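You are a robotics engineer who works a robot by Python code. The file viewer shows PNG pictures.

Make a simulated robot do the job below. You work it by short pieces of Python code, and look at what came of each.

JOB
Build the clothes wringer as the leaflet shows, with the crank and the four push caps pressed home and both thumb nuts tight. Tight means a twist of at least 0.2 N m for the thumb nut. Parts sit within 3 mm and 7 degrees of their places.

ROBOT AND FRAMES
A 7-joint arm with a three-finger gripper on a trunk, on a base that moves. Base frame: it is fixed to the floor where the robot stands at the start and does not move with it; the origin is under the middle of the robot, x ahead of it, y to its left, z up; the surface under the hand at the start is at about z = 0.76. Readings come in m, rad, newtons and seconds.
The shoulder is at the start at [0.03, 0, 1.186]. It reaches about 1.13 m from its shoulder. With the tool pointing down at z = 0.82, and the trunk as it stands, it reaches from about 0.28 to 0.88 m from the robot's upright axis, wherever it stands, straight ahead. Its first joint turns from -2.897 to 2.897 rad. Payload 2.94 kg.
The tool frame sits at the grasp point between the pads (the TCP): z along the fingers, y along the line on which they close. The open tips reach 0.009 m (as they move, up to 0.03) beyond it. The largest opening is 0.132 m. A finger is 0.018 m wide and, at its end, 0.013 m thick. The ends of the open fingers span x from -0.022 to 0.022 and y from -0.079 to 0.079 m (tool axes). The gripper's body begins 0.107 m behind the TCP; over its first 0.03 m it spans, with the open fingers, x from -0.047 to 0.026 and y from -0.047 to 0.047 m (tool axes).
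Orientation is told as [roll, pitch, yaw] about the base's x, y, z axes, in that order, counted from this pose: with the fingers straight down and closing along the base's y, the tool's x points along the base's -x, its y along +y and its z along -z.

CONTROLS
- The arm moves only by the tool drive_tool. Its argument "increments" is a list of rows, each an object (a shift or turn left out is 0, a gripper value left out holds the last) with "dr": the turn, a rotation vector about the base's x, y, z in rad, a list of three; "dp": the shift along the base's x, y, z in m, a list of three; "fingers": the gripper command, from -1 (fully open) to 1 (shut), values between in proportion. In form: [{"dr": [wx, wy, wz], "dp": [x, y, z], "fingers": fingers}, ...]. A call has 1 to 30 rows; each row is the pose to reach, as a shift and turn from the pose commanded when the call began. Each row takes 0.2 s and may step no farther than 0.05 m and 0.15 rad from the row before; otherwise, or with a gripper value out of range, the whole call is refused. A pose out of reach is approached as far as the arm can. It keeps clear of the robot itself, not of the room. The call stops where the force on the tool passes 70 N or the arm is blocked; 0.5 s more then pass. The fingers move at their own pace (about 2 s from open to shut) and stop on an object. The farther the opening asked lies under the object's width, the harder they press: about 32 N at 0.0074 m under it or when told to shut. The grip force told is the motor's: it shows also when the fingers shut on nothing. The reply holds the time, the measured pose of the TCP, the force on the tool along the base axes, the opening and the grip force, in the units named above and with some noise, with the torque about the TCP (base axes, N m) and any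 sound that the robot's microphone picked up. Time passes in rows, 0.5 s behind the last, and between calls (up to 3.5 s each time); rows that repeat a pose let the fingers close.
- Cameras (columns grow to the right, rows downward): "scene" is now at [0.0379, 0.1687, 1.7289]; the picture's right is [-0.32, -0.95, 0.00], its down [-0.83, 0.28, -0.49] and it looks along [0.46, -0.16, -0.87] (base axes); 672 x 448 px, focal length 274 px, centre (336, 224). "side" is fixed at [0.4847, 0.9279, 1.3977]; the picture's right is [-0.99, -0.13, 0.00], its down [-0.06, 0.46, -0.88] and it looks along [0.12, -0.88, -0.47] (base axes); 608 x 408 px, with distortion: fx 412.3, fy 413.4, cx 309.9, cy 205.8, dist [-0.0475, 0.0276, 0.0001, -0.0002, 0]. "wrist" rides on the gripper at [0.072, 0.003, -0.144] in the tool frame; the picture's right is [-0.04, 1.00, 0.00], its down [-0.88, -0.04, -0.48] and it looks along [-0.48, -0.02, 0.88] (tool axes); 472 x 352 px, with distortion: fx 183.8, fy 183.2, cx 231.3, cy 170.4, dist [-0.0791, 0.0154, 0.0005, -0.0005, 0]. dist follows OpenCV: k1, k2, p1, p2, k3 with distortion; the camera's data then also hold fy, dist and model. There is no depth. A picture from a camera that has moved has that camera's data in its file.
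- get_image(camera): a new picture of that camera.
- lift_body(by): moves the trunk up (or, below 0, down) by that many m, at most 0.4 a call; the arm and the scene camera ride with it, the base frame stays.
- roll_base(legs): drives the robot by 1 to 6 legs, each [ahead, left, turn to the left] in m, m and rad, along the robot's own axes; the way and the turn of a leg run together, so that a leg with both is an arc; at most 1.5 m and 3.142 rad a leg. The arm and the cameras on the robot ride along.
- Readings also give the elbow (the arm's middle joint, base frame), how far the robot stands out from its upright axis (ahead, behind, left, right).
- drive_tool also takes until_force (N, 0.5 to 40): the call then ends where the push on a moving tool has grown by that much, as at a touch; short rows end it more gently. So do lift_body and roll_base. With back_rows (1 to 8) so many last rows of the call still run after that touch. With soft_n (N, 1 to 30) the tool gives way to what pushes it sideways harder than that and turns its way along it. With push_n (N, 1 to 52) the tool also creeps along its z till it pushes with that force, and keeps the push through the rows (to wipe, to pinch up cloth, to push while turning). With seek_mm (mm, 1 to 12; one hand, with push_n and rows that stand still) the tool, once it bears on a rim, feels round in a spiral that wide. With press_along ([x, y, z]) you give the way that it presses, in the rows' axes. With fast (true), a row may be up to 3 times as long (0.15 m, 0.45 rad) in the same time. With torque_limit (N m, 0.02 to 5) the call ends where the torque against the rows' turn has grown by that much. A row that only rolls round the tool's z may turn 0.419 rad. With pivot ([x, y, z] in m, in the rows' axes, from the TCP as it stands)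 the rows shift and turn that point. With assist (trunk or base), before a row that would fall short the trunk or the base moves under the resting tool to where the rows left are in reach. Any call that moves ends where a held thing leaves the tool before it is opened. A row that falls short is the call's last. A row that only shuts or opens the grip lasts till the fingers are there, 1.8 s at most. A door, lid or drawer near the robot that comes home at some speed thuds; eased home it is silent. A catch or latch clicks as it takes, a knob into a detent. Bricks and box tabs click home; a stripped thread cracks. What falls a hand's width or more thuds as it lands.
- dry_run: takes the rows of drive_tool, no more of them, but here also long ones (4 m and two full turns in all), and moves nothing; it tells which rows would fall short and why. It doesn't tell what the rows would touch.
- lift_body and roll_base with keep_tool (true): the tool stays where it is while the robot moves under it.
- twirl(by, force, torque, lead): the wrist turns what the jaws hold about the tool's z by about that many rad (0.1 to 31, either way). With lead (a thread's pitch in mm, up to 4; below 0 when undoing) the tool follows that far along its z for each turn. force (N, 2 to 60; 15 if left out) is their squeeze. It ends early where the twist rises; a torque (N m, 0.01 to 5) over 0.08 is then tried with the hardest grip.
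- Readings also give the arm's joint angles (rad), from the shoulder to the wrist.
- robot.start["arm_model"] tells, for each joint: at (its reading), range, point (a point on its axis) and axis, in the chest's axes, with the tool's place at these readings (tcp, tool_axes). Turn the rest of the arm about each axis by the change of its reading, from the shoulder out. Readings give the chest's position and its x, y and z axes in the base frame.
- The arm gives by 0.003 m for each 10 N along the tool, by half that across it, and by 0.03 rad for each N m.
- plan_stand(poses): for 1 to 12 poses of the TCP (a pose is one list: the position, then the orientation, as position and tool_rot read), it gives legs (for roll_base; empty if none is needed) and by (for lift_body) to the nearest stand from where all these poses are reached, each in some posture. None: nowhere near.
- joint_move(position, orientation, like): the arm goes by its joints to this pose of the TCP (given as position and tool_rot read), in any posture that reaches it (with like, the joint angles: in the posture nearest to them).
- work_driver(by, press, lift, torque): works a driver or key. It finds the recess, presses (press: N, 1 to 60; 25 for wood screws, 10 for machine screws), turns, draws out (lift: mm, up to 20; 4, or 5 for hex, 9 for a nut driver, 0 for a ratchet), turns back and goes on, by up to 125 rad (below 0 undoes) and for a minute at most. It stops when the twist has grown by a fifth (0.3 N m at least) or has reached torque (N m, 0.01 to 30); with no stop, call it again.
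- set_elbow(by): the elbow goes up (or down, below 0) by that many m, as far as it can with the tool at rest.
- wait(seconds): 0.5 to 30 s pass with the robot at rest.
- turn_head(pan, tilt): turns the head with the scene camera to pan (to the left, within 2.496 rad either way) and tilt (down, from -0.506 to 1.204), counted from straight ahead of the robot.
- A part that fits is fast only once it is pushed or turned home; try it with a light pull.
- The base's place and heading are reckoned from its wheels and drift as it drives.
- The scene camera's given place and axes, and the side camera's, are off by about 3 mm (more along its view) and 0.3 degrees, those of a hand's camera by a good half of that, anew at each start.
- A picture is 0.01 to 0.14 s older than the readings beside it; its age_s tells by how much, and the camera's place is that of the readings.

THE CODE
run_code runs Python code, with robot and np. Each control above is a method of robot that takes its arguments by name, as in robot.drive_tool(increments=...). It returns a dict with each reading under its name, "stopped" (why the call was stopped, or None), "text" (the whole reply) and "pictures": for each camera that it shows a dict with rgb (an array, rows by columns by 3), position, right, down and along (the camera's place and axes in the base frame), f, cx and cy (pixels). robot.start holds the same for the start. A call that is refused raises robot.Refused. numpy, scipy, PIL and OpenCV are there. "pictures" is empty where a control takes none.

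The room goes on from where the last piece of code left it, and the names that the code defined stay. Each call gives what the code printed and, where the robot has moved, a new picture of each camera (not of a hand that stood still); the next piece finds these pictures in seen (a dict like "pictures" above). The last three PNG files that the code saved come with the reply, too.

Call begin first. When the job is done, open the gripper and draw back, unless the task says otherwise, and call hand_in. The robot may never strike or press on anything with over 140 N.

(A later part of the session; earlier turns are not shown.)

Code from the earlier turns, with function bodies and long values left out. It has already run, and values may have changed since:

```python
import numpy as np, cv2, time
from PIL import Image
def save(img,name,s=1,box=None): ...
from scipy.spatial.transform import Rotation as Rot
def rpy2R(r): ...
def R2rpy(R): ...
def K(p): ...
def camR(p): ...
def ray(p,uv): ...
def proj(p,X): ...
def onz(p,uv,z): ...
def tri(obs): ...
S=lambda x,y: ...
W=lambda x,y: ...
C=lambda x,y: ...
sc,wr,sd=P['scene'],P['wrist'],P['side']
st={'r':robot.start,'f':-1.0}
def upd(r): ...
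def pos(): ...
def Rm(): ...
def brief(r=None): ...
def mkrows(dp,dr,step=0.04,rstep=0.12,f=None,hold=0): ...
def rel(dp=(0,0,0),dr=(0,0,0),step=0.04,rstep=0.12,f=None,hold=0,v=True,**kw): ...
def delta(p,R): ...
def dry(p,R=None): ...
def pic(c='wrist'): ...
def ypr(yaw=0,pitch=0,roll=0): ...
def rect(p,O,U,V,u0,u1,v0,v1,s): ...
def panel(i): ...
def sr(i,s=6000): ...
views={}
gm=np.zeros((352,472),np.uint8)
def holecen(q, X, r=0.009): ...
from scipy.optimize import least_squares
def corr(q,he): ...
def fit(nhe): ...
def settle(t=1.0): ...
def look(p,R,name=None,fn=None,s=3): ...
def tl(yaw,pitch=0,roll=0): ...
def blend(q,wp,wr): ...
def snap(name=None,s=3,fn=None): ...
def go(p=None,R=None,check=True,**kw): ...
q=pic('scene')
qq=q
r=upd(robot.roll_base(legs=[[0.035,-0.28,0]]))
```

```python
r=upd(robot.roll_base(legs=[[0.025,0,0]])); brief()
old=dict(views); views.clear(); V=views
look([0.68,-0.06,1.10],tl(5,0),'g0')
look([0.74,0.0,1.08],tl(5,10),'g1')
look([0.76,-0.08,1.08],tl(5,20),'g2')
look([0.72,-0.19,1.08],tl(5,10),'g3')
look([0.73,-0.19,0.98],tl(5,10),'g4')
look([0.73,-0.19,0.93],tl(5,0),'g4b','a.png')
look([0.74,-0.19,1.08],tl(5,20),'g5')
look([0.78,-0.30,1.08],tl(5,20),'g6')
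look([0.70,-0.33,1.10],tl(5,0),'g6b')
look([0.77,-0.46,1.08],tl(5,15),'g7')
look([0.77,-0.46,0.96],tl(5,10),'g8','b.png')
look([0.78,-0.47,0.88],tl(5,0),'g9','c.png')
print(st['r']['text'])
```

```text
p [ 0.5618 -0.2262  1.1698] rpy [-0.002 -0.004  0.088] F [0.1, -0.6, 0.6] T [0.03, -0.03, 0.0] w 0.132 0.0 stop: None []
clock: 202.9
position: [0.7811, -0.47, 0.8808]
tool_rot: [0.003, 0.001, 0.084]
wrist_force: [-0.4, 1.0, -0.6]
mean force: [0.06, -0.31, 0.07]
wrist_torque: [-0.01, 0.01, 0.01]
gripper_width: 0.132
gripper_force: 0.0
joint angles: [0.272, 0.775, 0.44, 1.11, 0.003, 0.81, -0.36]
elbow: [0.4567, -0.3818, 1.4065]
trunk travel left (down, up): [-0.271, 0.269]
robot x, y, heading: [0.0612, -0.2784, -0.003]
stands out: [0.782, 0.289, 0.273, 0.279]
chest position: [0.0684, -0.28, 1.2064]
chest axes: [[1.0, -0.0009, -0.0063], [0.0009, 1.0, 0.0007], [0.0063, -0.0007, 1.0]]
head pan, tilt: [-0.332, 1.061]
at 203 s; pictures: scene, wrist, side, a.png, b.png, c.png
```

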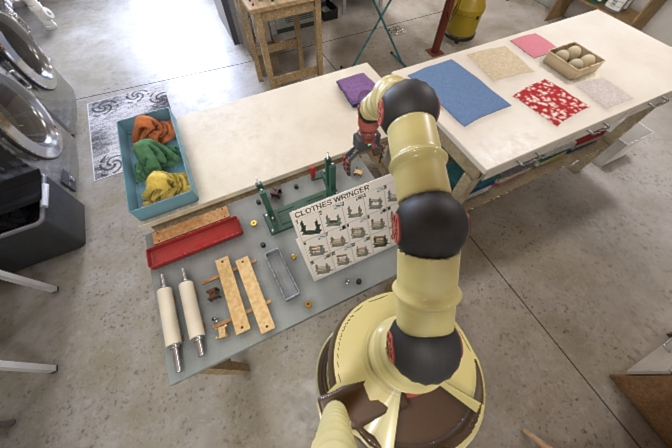

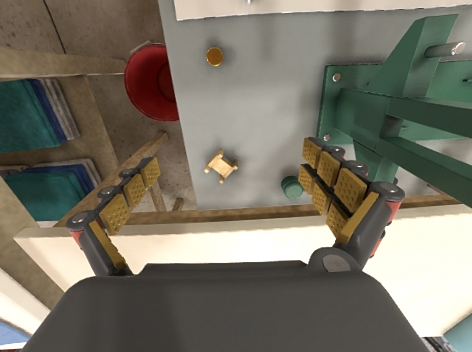

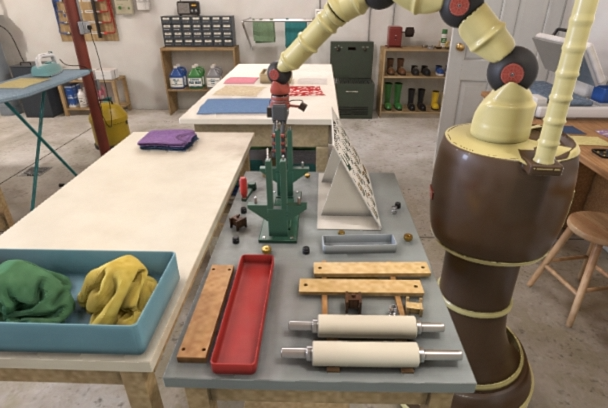

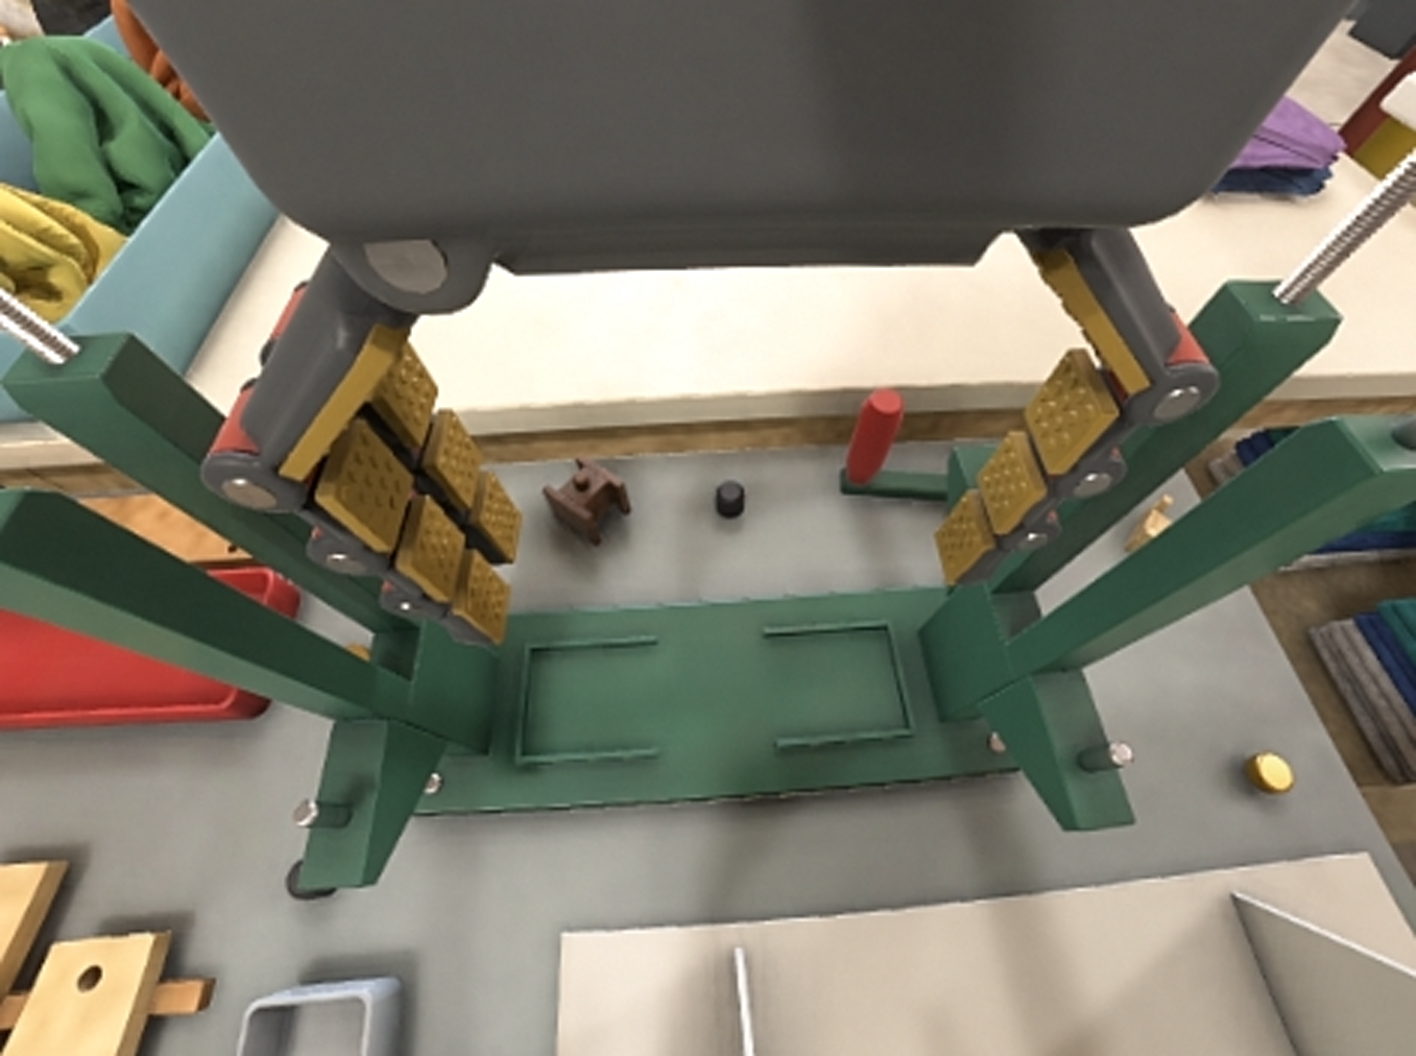

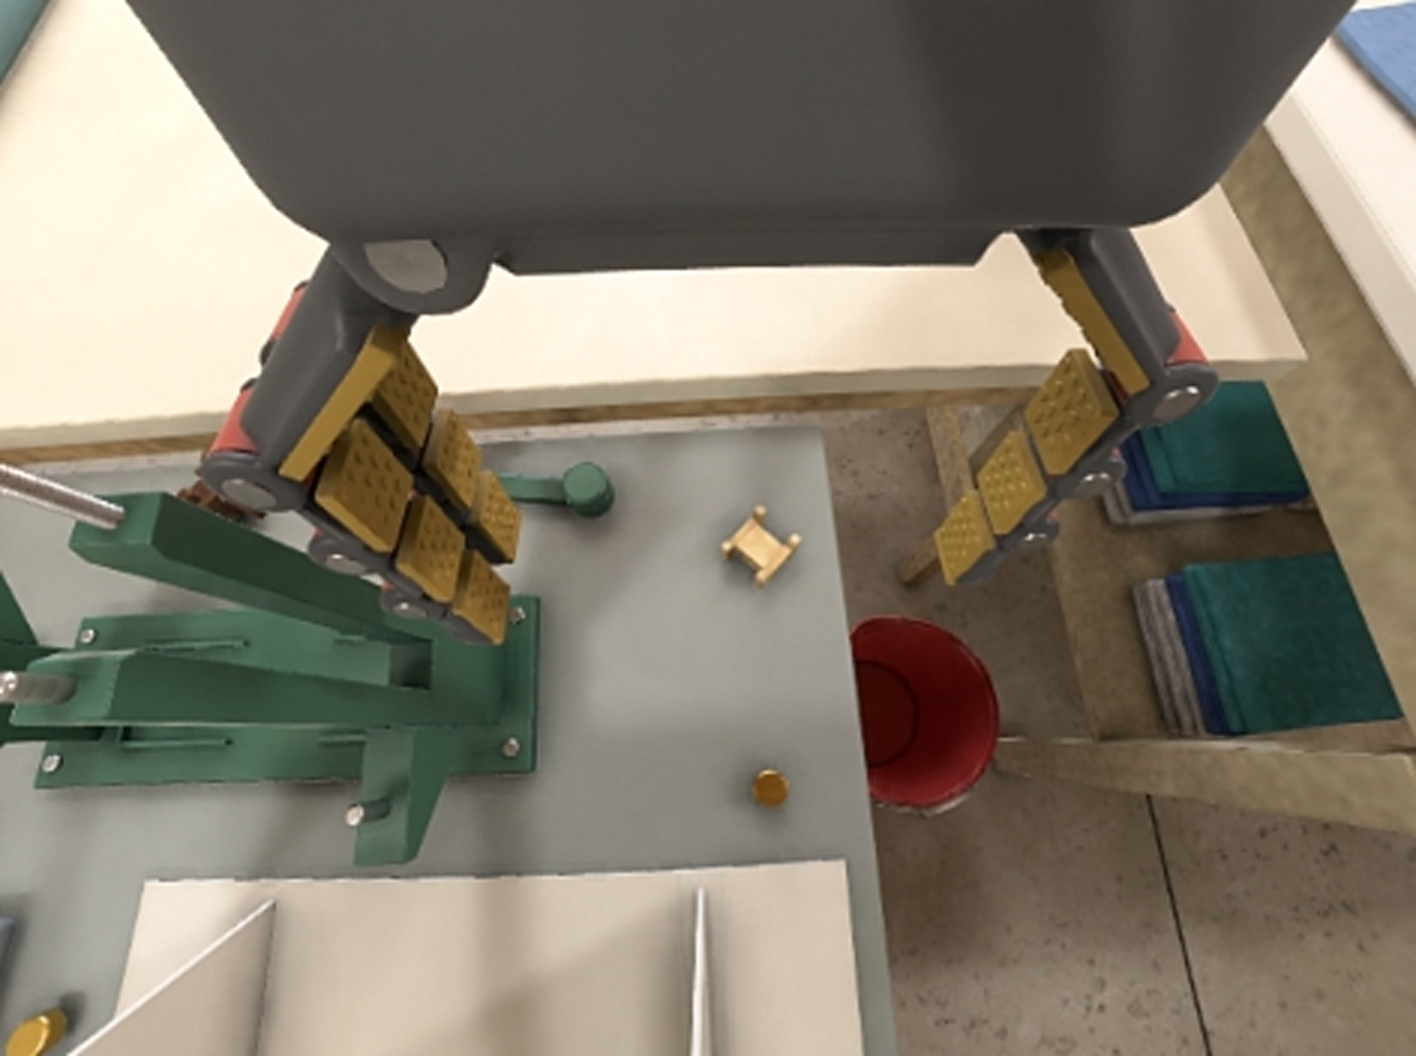

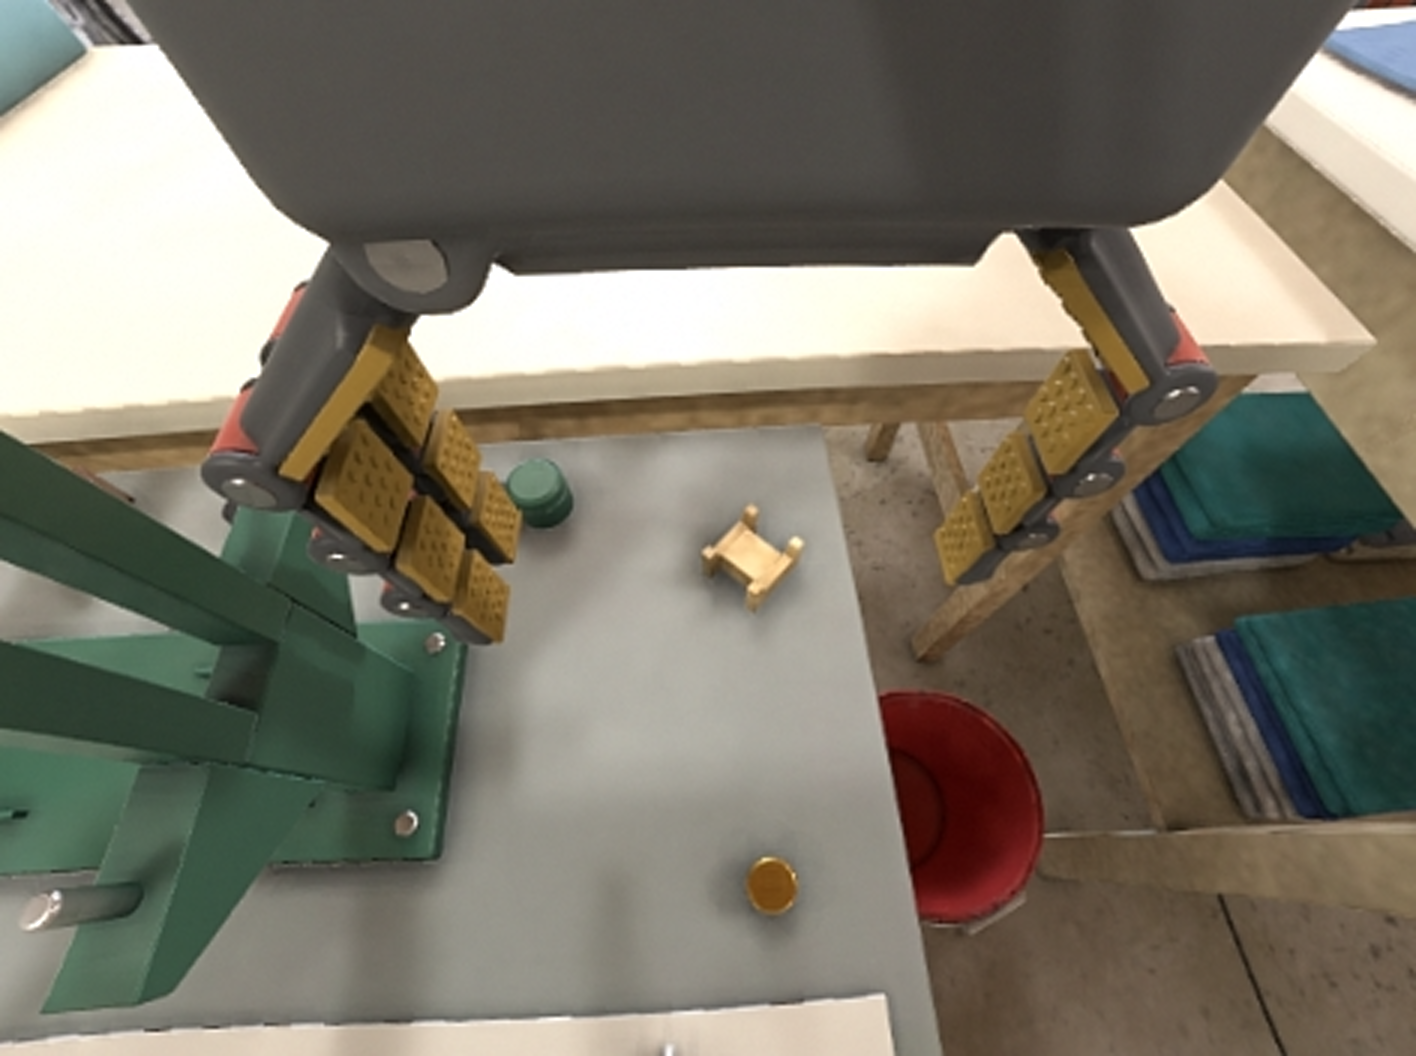

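```python
def show(n,fn,s=3,box=None):
    q=views[n] if isinstance(n,str) else n
    im=cv2.resize(q['rgb'][::-1,::-1],None,fx=s,fy=s,interpolation=cv2.INTER_CUBIC)
    if box: im=im[box[1]:box[3],box[0]:box[2]]
    Image.fromarray(im).save(fn)
show('g2','a.png');show('g5','b.png');show('g6','c.png')
```

```text
at 203 s; pictures: a.png, b.png, c.png
```

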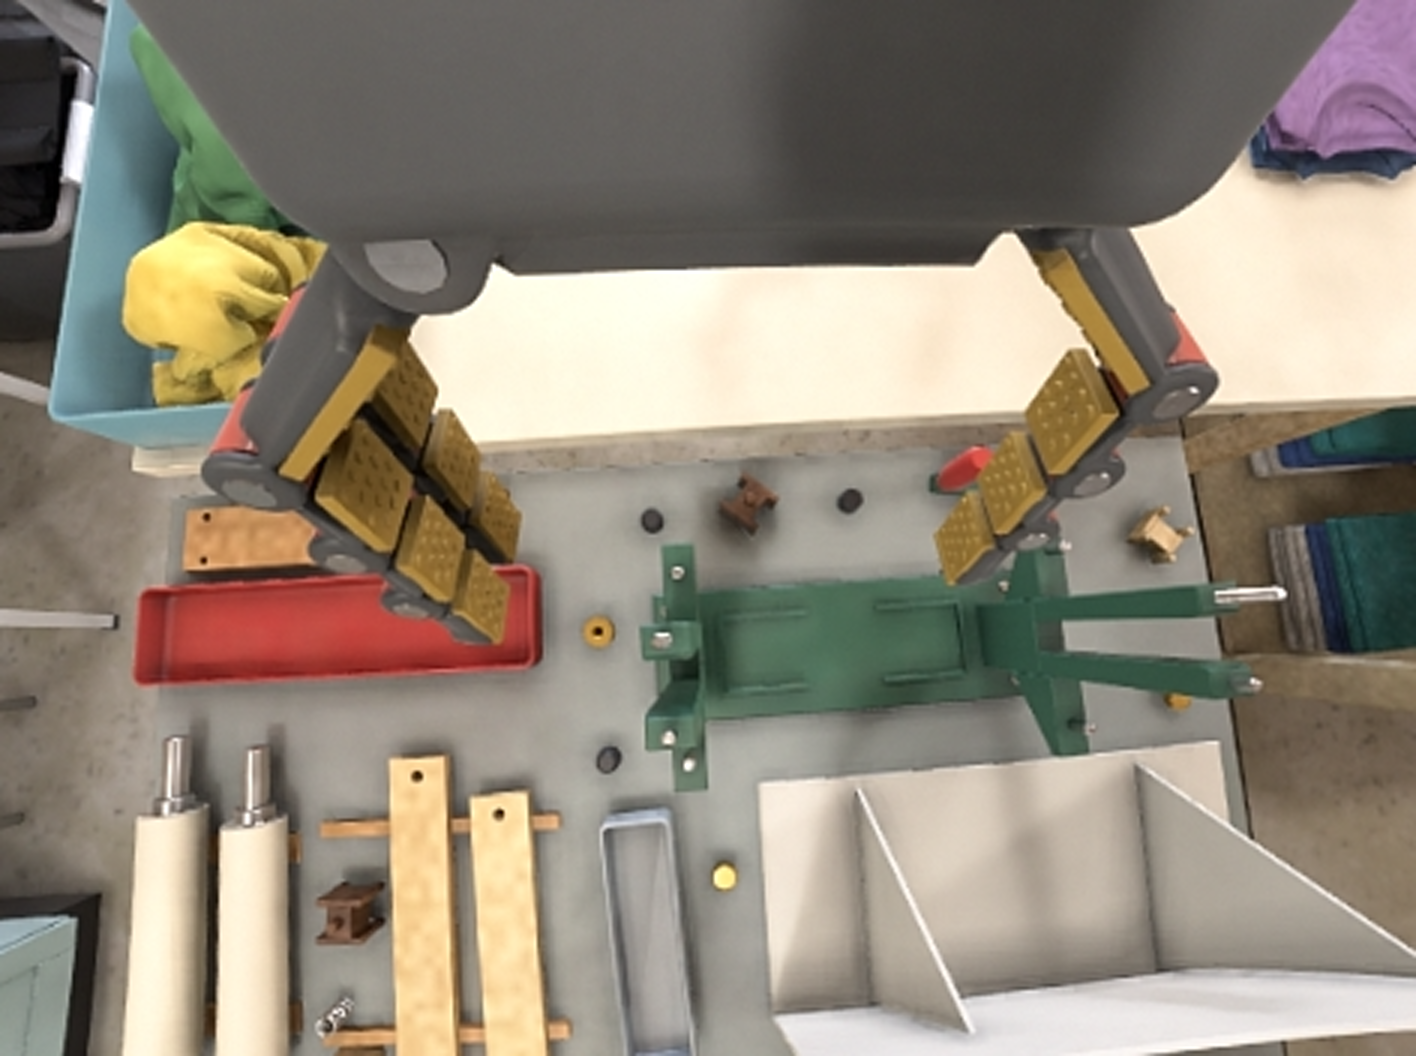

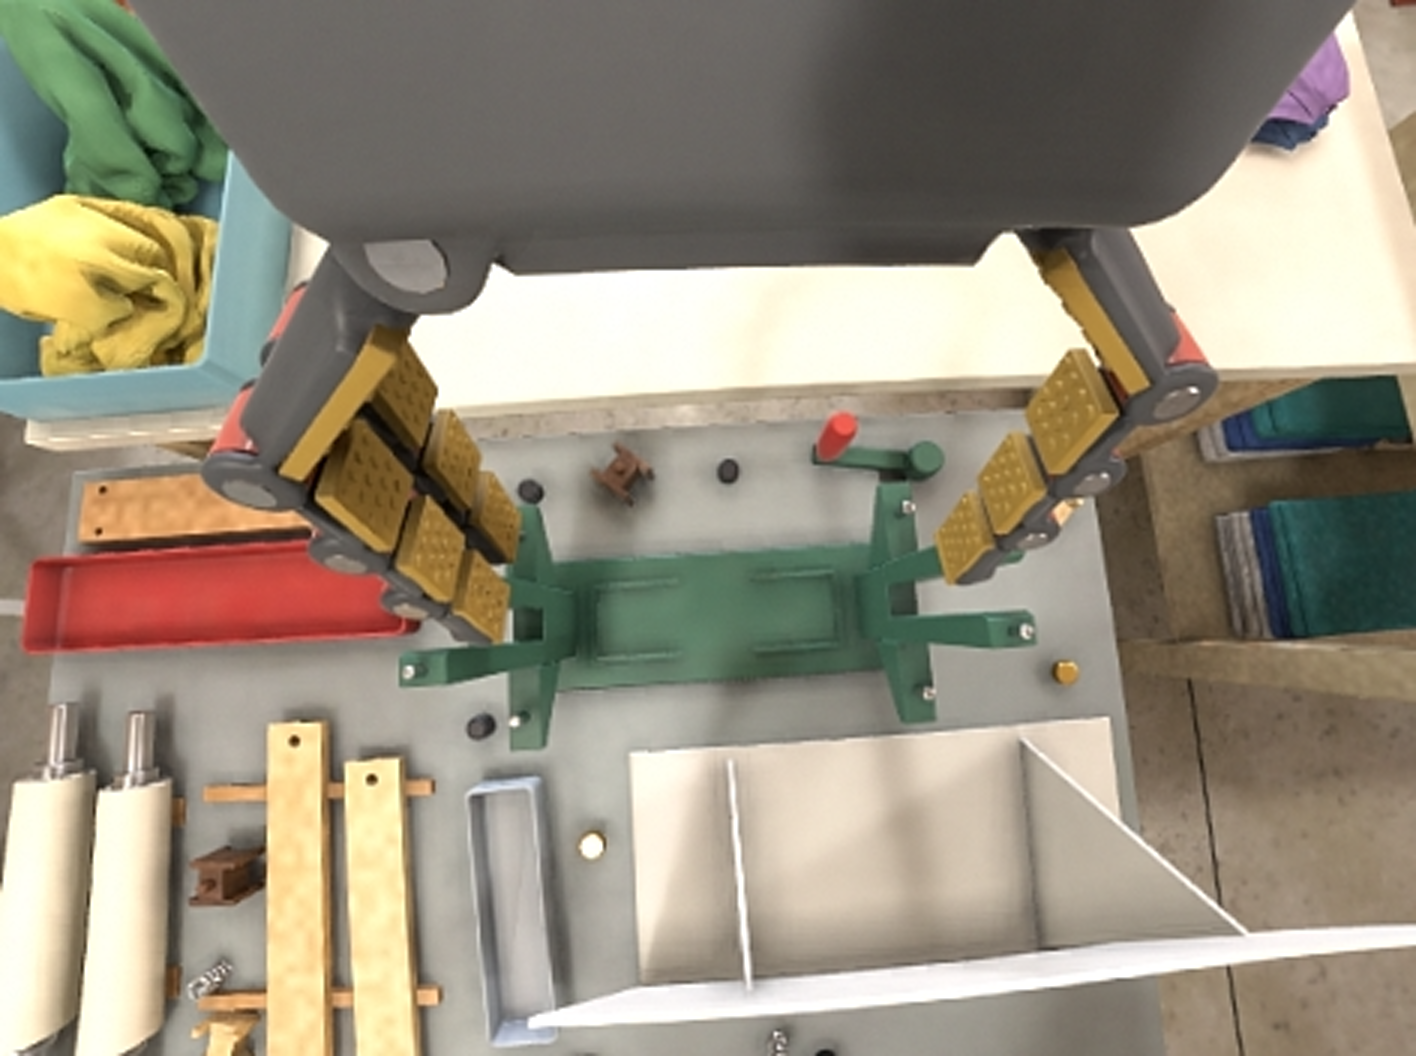

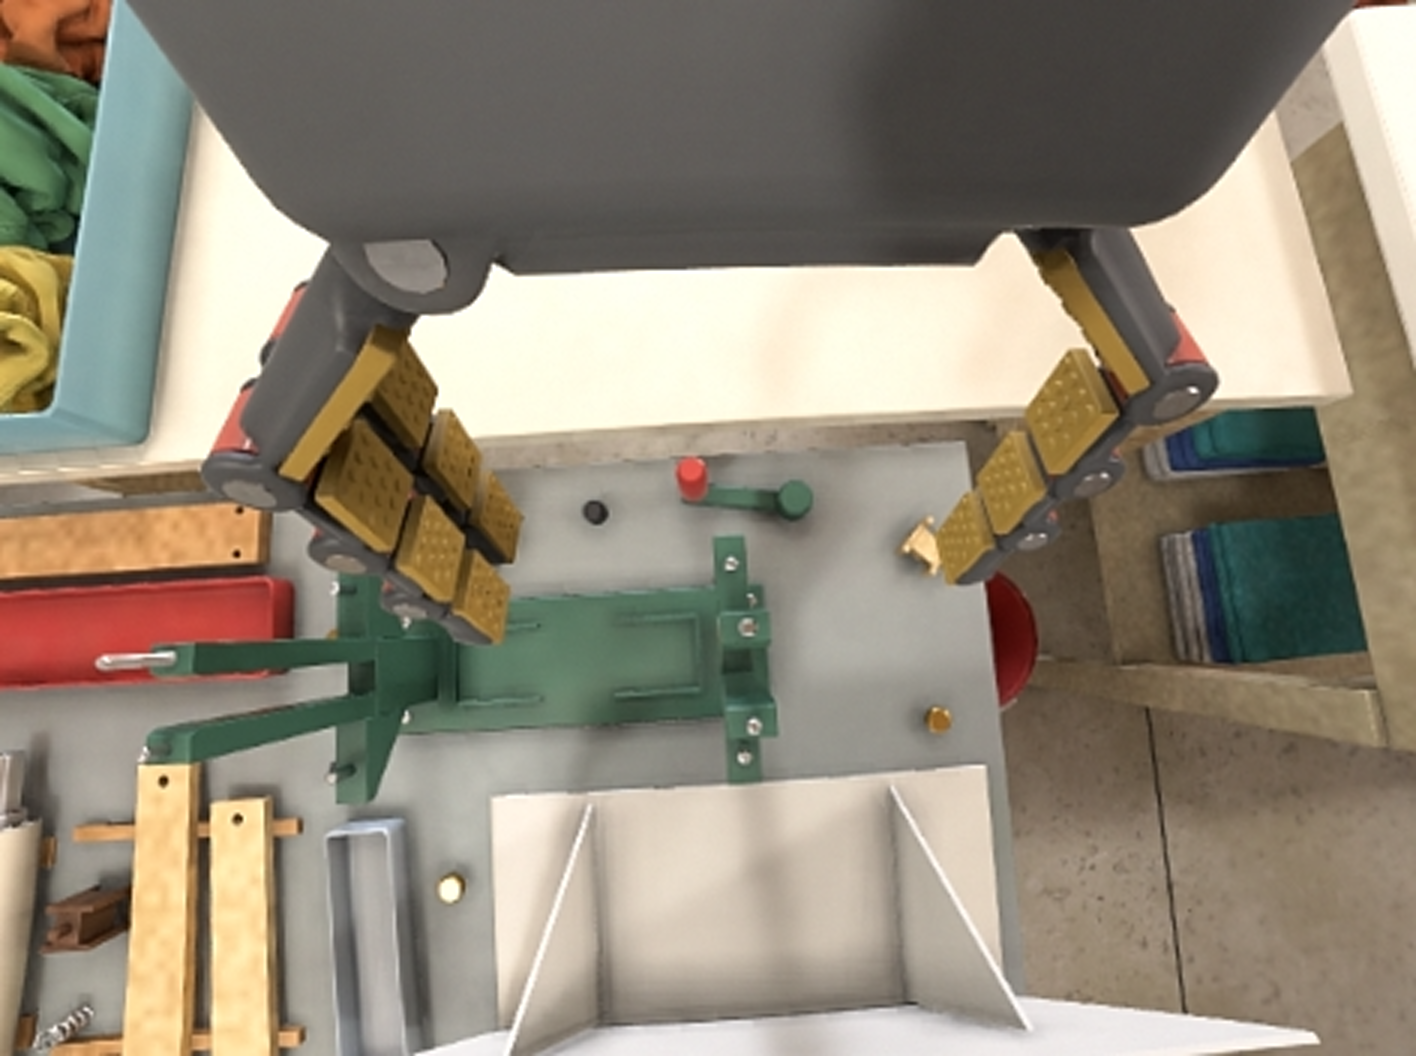

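```python
def T(**kw): return tri([(views[k],W(*v)) for k,v in kw.items()])
pts={
'pinFL':dict(g2=(689,764),g5=(514,721),g6=(332,777),g4b=(304,814)),
'pinFR':dict(g2=(1091,728),g5=(930,693),g6=(744,758),g4b=(1121,754),g8=(354,816),g9=(40,912)),
'pinBL':dict(g2=(677,573),g6=(334,588)),
'pinBR':dict(g2=(1066,546),g5=(909,507),g6=(731,564)),
'studL':dict(g2=(661,639),g6=(101,662)),
'studR':dict(g2=(1282,593),g6=(747,627)),
'dowL':dict(g2=(668,738),g5=(408,672),g6=(144,753)),
'dowR':dict(g2=(1258,683),g5=(1027,631),g6=(754,726),g8=(8,688)),
'brFR_o':dict(g5=(936,719),g6=(761,780),g4b=(1135,824)),
'brFR_i':dict(g5=(903,721),g6=(729,783),g4b=(1065,830),g8=(354,863),g9=(43,1011)),
'brFL_o':dict(g2=(676,790),g5=(510,749),g6=(337,802),g4b=(302,888)),
'brFL_i':dict(g2=(708,789),g5=(543,748),g6=(365,802),g4b=(373,885)),
'scrFR':dict(g8=(511,747),g9=(406,823)),
'scrBR':dict(g8=(517,614),g9=(435,643),g6=(752,599)),
'baseFR':dict(g8=(532,769),g9=(438,857)),
'slotR_bo':dict(g8=(431,641),g9=(276,645)),
'slotR_fo':dict(g8=(430,690),g9=(257,712)),
'postBR_bi':dict(g4b=(1226,283),g8=(104,494),g6=(719,613)),
'postBR_bo':dict(g4b=(1308,281),g8=(164,492),g6=(768,611)),
'ribR_f':dict(g4b=(778,742),g5=(757,649),g6=(616,694),g8=(320,739)),
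'ribR_b':dict(g4b=(765,629),g5=(750,574),g6=(618,620)),
'ribL_f':dict(g4b=(657,751),g5=(678,654),g6=(542,698),g8=(231,742)),
'ribL_b':dict(g4b=(656,638),g5=(678,580),g6=(541,624),g8=(247,644)),
'ribL_fc':dict(g4b=(517,761),g5=(593,658)),
'ribR_fc':dict(g4b=(914,734),g5=(841,647),g6=(702,692)),
'creamcorner':dict(g6=(1351,394),g8=(1307,358),g9=(1376,341)),
'tablecorner':dict(g6=(964,441),g8=(821,426),g9=(820,425)),
'crankhub':dict(g5=(926,458),g6=(796,497),g8=(585,484),g9=(535,481)),
'crankhandle':dict(g5=(844,422),g6=(691,469),g4b=(886,404)),
'scap2':dict(g5=(1066,673),g6=(939,720),g8=(770,790),g9=(772,886),g4b=(1273,774)),
'capB1':dict(g2=(652,520),g5=(529,490)),
'capB2':dict(g2=(851,499),g5=(728,468),g6=(594,510),g4b=(730,491)),
}
PT={}
for n,d in pts.items():
    X,e=T(**d);PT[n]=X;print(n,X,np.abs(e).max())
```

```text
pinFL [ 0.6517 -0.0645  0.8923] 1.4
pinFR [ 0.6805 -0.3221  0.8912] 1.5
pinBL [ 0.7697 -0.051   0.8926] 0.1
pinBR [ 0.7991 -0.308   0.8928] 0.2
studL [ 0.7316 -0.0568  1.0334] 0.3
studR [ 0.7601 -0.3118  1.0321] 0.0
dowL [ 0.6917 -0.0596  1.0132] 0.7
dowR [ 0.7205 -0.3181  1.0113] 1.4
brFR_o [ 0.6613 -0.3341  0.8717] 0.2
brFR_i [ 0.6583 -0.3124  0.8688] 1.8
brFL_o [ 0.6294 -0.056   0.8711] 2.1
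brFL_i [ 0.6315 -0.0775  0.871 ] 4.6
scrFR [ 0.7027 -0.3388  0.7756] 0.2
scrBR [ 0.7822 -0.3296  0.774 ] 0.2
baseFR [ 0.6897 -0.3472  0.757 ] 0.3
slotR_bo [ 0.7525 -0.323   0.8587] 0.4
slotR_fo [ 0.7301 -0.3292  0.8628] 0.6
postBR_bi [ 0.7662 -0.3025  0.9982] 2.3
postBR_bo [ 0.7674 -0.3225  0.9999] 0.4
ribR_f [ 0.6989 -0.2211  0.7783] 0.7
ribR_b [ 0.7615 -0.215   0.7719] 1.0
ribL_f [ 0.6917 -0.1575  0.7713] 1.3
ribL_b [ 0.7528 -0.1529  0.7748] 1.0
ribL_fc [ 0.6846 -0.0828  0.7639] 0.6
ribR_fc [ 0.7046 -0.2908  0.7814] 0.7
creamcorner [ 0.9954 -0.8848  0.7983] 0.6
tablecorner [ 0.939  -0.5239  0.7548] 0.6
crankhub [ 0.8706 -0.3634  0.7817] 0.8
crankhandle [ 0.8747 -0.2767  0.8407] 0.5
scap2 [ 0.688  -0.4914  0.7703] 0.8
capB1 [ 0.8241 -0.019   0.781 ] 0.2
capB2 [ 0.8523 -0.1906  0.778 ] 0.5
at 203 s; pictures: none, as the robot has not moved
```

```python
from scipy.spatial import ConvexHull
from scipy.ndimage import map_coordinates
def fproj(q,X,d6=None):
    R=camR(q) if '_R' not in q else q['_R']; q['_R']=R
    o=np.array(q['position'],float)
    if d6 is not None:
        o=o+d6[:3]; R=Rot.from_rotvec(d6[3:]).as_matrix()@R
    c=(X-o)@R; z=np.maximum(c[:,2],1e-3); x=c[:,0]/z;y=c[:,1]/z
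    k,d=K(q); r2=np.minimum(x*x+y*y,4); g=1+d[0]*r2+d[1]*r2*r2
    xd=x*g+2*d[2]*x*y+d[3]*(r2+2*x*x); yd=y*g+d[2]*(r2+2*y*y)+2*d[3]*x*y
    return np.c_[k[0,0]*xd+k[0,2],k[1,1]*yd+k[1,2]]
def box(x0,x1,y0,y1,z0,z1): return np.array([[x,y,z] for x in(x0,x1) for y in(y0,y1) for z in(z0,z1)],float)
def cyl(c,r,h0,h1,ax=2,n=20,r1=None):
    a=np.arange(n)*2*np.pi/n; r1=r if r1 is None else r1
    P_=np.r_[np.c_[c[0]+r*np.cos(a),c[1]+r*np.sin(a),np.full(n,h0)],np.c_[c[0]+r1*np.cos(a),c[1]+r1*np.sin(a),np.full(n,h1)]]
    return P_ if ax==2 else (P_[:,[0,2,1]] if ax==1 else P_[:,[2,0,1]])
def prism(xz,y0,y1): return np.array([[x,y,z] for x,z in xz for y in(y0,y1)],float)
def topo(v):
    h=ConvexHull(v); E=[]
    for f,nb in enumerate(h.neighbors):
        for k,g in enumerate(nb):
            if g>f:
                c=h.equations[f,:3]@h.equations[g,:3]
                if c<0.9999:
                    e=[h.simplices[f][m] for m in range(3) if m!=k]; E.append((e[0],e[1],f,g,c))
    return E,h.equations
def samples(q,solids,occl=(),sp=2.5,mask=None,d6=None,use=None):
    o=np.array(q['position'],float); tp=[topo(v) for v in solids]; eqs=[t[1] for t in tp]+[ConvexHull(v).equations for v in occl]
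    I=[];J=[];Tt=[];off=0
    for si,(v,(E,eq)) in enumerate(zip(solids,tp)):
        if use is None or si in use:
            fr=eq[:,:3]@o+eq[:,3]>0; uv=fproj(q,v,d6)
            for i,j,f,g,c in E:
                if (fr[f]!=fr[g]) or (fr[f] and c<0.9):
                    n=int(min(80,max(1,np.linalg.norm(uv[i]-uv[j])/sp)))
                    for t in (np.arange(n)+.5)/n: I.append(off+i);J.append(off+j);Tt.append(t)
        off+=len(v)
    I=np.array(I);J=np.array(J);Tt=np.array(Tt)[:,None];A=np.vstack(solids)
    X=A[I]*(1-Tt)+A[J]*Tt; ok=(X-o)@np.array(q['along'])>0.03
    D=o-X
    for eq in eqs:
        a=X@eq[:,:3].T+eq[:,3]+0.0002; b=D@eq[:,:3].T
        with np.errstate(divide='ignore',invalid='ignore'): t=-a/b
        t0=np.max(np.where(b<0,t,0),1).clip(0); t1=np.min(np.where(b>0,t,1),1)
        ok&=~(t0<t1)
    uv=fproj(q,X,d6);h,w=q['rgb'].shape[:2]
    ok&=(uv[:,0]>4)&(uv[:,0]<w-5)&(uv[:,1]>4)&(uv[:,1]<h-5)
    if mask is not None: ok&=mask[np.clip(uv[:,1].round().astype(int),0,h-1),np.clip(uv[:,0].round().astype(int),0,w-1)]==0
    tg=fproj(q,X+(A[J]-A[I])*0.01,d6)-uv; tg/=np.linalg.norm(tg,axis=1,keepdims=True)+1e-12
    return I[ok],J[ok],Tt[ok],uv[ok],np.c_[-tg[:,1],tg[:,0]][ok]
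def findedges(q,uv,nm,rad,thr=5):
    im=q['rgb'].astype(np.float32); s=np.arange(-rad-.75,rad+.76,0.25); tg=np.c_[nm[:,1],-nm[:,0]]
    pr=0
    for dt in(-1,0,1):
        P_=uv[:,None]+nm[:,None]*s[None,:,None]+dt*tg[:,None]
        pr=pr+np.stack([map_coordinates(im[...,c],[P_[...,1],P_[...,0]],order=1,mode='nearest') for c in range(3)],-1)/3
    g=np.linalg.norm(pr[:,4:]-pr[:,:-4],axis=2); s2=s[2:-2]
    pk=(g[:,1:-1]>=g[:,:-2])&(g[:,1:-1]>=g[:,2:])
    sc_=np.where(pk,g[:,1:-1]*np.exp(-0.5*(s2[1:-1]/rad)**2),0); k=sc_.argmax(1)+1; r=np.arange(len(k))
    a,b,c=g[r,k-1],g[r,k],g[r,k+1]; d=np.clip(0.5*(a-c)/np.minimum(a-2*b+c,-1e-6),-1,1)*0.25
    w=np.where(sc_.max(1)>thr*0.6,np.clip(b/30,0.2,1),0)
    return uv+nm*(s2[k]+d)[:,None],w
def efit(model,p0,free,qs,rads=(3,2,1.5,1.2),occl=(),pv=True,prior=None,masks=None,use=None,verbose=True,pvs=(0.0005,0.0012),sp=2.5):
    p=dict(p0); nv=len(qs); D=np.zeros((nv,6)); prior=prior or {}
    for rad in rads:
        so=model(p); data=[]
        for k,q in enumerate(qs):
            I,J,Tt,uv,nm=samples(q,so,occl,sp,(masks[k] if masks is not None else q.get('mask',gm if q['rgb'].shape[1]==472 else None)),D[k],use)
            if len(I): e,w=findedges(q,uv,nm,rad)
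            else: e,w=uv,np.zeros(0)
            data.append((I,J,Tt,e,nm,w))
        def res(x,parts=False):
            pp=dict(p); pp.update(zip(free,x[:len(free)])); A=np.vstack(model(pp)); out=[]
            DD=x[len(free):].reshape(-1,6) if pv else D
            for k,q in enumerate(qs):
                I,J,Tt,e,nm,w=data[k]
                r=((fproj(q,A[I]*(1-Tt)+A[J]*Tt,DD[k])-e)*nm).sum(1)
                r=np.sign(r)*np.sqrt(np.log1p((r/0.4)**2))*w*0.5
                out.append(r)
            if parts: return out
            if pv: out.append((DD/np.array([pvs[0]]*3+[pvs[1]]*3)).ravel())
            out.append(np.array([(pp[n]-p0[n])/prior.get(n,0.3 if n[0]=='r' and n[1:] in('x','y','z') else 0.005) for n in free]))
            return np.concatenate(out)
        x0=np.r_[[p[n] for n in free],D.ravel() if pv else []]
        s=least_squares(res,x0,x_scale=0.001,max_nfev=12,diff_step=None)
        p.update(zip(free,s.x[:len(free)]))
        if pv: D=s.x[len(free):].reshape(-1,6)
    try: sg=np.sqrt(np.diag(np.linalg.inv(s.jac.T@s.jac)))
    except: sg=np.zeros(len(s.x))
    if verbose: print(' '.join('%s=%.4f(%.1f)'%(n,p[n],1000*sg[i]) for i,n in enumerate(free)),'n',[len(d[0]) for d in data])
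    return p,D
def overlay(q,solids,s=3,d6=None,occl=(),crop=None,col=(255,0,255),flip=None,mask=None):
    flip=(q['rgb'].shape[1]==472) if flip is None else flip
    I,J,Tt,uv,nm=samples(q,solids,occl,4.0/s,mask,d6)
    im=cv2.resize(q['rgb'],None,fx=s,fy=s,interpolation=cv2.INTER_CUBIC)
    for u in ((uv+.5)*s-.5).round().astype(int): im[u[1],u[0]]=col; im[min(u[1]+1,im.shape[0]-1),u[0]]=col
    if crop is not None:
        c=(fproj(q,np.array([crop[0]],float),d6)[0]+.5)*s-.5; h=int(crop[1]*s)
        im=cv2.getRectSubPix(im,(2*h,2*h),(float(round(c[0]))+.5,float(round(c[1]))+.5))
    return im[::-1,::-1].copy() if flip else im
def place(p,solids):
    R=Rot.from_euler('xyz',[p.get('rx',0),p.get('ry',0),p.get('rz',0)]).as_matrix(); t=np.array([p['x'],p['y'],p['z']])
    return [v@R.T+t for v in solids]
def frame_solids(p):
    so=[box(-p['bw'],p['bw'],-p['bl'],p['bl'],0,p['bh'])]
    for s in(1,-1):
        a=s*p['a'];t=p['t']
        so.append(box(-p['po'],p['po'],a-t,a+t,p['bh'],p['zs']))
        for m in(1,-1):
            so.append(prism([(m*p['pi'],p['zs']),(m*p['po'],p['zs']),(m*p['po'],p['zt']),(m*(p['pi']+p['ch']),p['zt']),(m*p['pi'],p['zt']-p['cz'])],a-t,a+t))
            so.append(prism([(m*p['po'],p['zb']),(m*p['bo'],p['zb']),(m*p['bo'],p['zb']-p['b1']),(m*p['po'],p['zb']-p['b2'])],a-t,a+t))
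            so.append(cyl((m*p['pb'],a),p['pr'],p['zb'],p['zp']))
        so.append(cyl((p['sb'],a),p['sr'],p['zt'],p['zst']))
        so.append(cyl((-p['sb'],a),p['dr'],p['zt'],p['zd']))
    return so
fm=lambda p:place(p,frame_solids(p))
FP=dict(x=0.7255,y=-0.1865,z=0.759,rz=np.radians(6.4),bw=0.05,bl=0.155,bh=0.012,a=0.13,t=0.01,po=0.03,pi=0.012,zs=0.10,zt=0.241,ch=0.003,cz=0.008,zb=0.111,bo=0.08,b1=0.008,b2=0.045,pb=0.06,pr=0.004,zp=0.133,sb=0.02,sr=0.003,zst=0.274,dr=0.004,zd=0.253)
qs=[views[n] for n in('g0','g1','g2','g3','g4','g4b','g5','g6','g6b','g7','g8','g9')]
t0=time.time()
FP,D=efit(fm,FP,[k for k in FP if k!='z'],qs)
print(time.time()-t0); print((D*1000).round(1))
save(overlay(views['g4'],fm(FP),3,D[4]),'a.png');save(overlay(views['g8'],fm(FP),3,D[10]),'b.png');save(overlay(views['g1'],fm(FP),3,D[1]),'c.png')
```

```text
x=0.7258(0.2) y=-0.1862(0.2) rz=0.1128(0.4) bw=0.0548(0.1) bl=0.1593(0.2) bh=0.0083(0.5) a=0.1301(0.1) t=0.0107(0.0) po=0.0268(0.0) pi=0.0114(0.0) zs=0.0994(0.4) zt=0.2412(0.2) ch=0.0017(0.1) cz=0.0061(0.6) zb=0.1117(0.3) bo=0.0819(0.1) b1=0.0091(0.3) b2=0.0509(0.4) pb=0.0600(0.1) pr=0.0035(0.1) zp=0.1311(0.3) sb=0.0198(0.1) sr=0.0021(0.1) zst=0.2747(0.3) dr=0.0027(0.1) zd=0.2524(0.2) n [758, 846, 763, 669, 966, 1257, 586, 773, 731, 663, 720, 678]
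46.9360089302063
[[ 0.1  0.   0.2 -0.1 -1.8 -0.3]
 [ 0.3  0.4  0.6 -1.2 -1.5 -0.7]
 [-0.1  0.5  0.3 -0.2 -1.7 -0.2]
 [ 0.5 -0.4 -0.6 -0.7 -2.3  0. ]
 [-0.1 -0.2  0.3 -0.3 -2.7  1. ]
 [-0.8  0.9  0.3 -1.6  0.  -0.2]
 [-0.1 -0.6 -0.5 -1.  -1.2  0.9]
 [ 0.2 -0.4 -0.5 -1.3 -1.5  0.5]
 [ 0.1  0.4 -0.1  0.5 -2.   0.2]
 [-0.1 -0.3 -0.6 -2.  -1.1  0.3]
 [ 0.6  0.  -0.  -1.5 -1.2 -0.7]
 [-0.6 -0.3  0.1 -1.3 -1.1 -0.2]]
at 203 s; pictures: a.png, b.png, c.png
```

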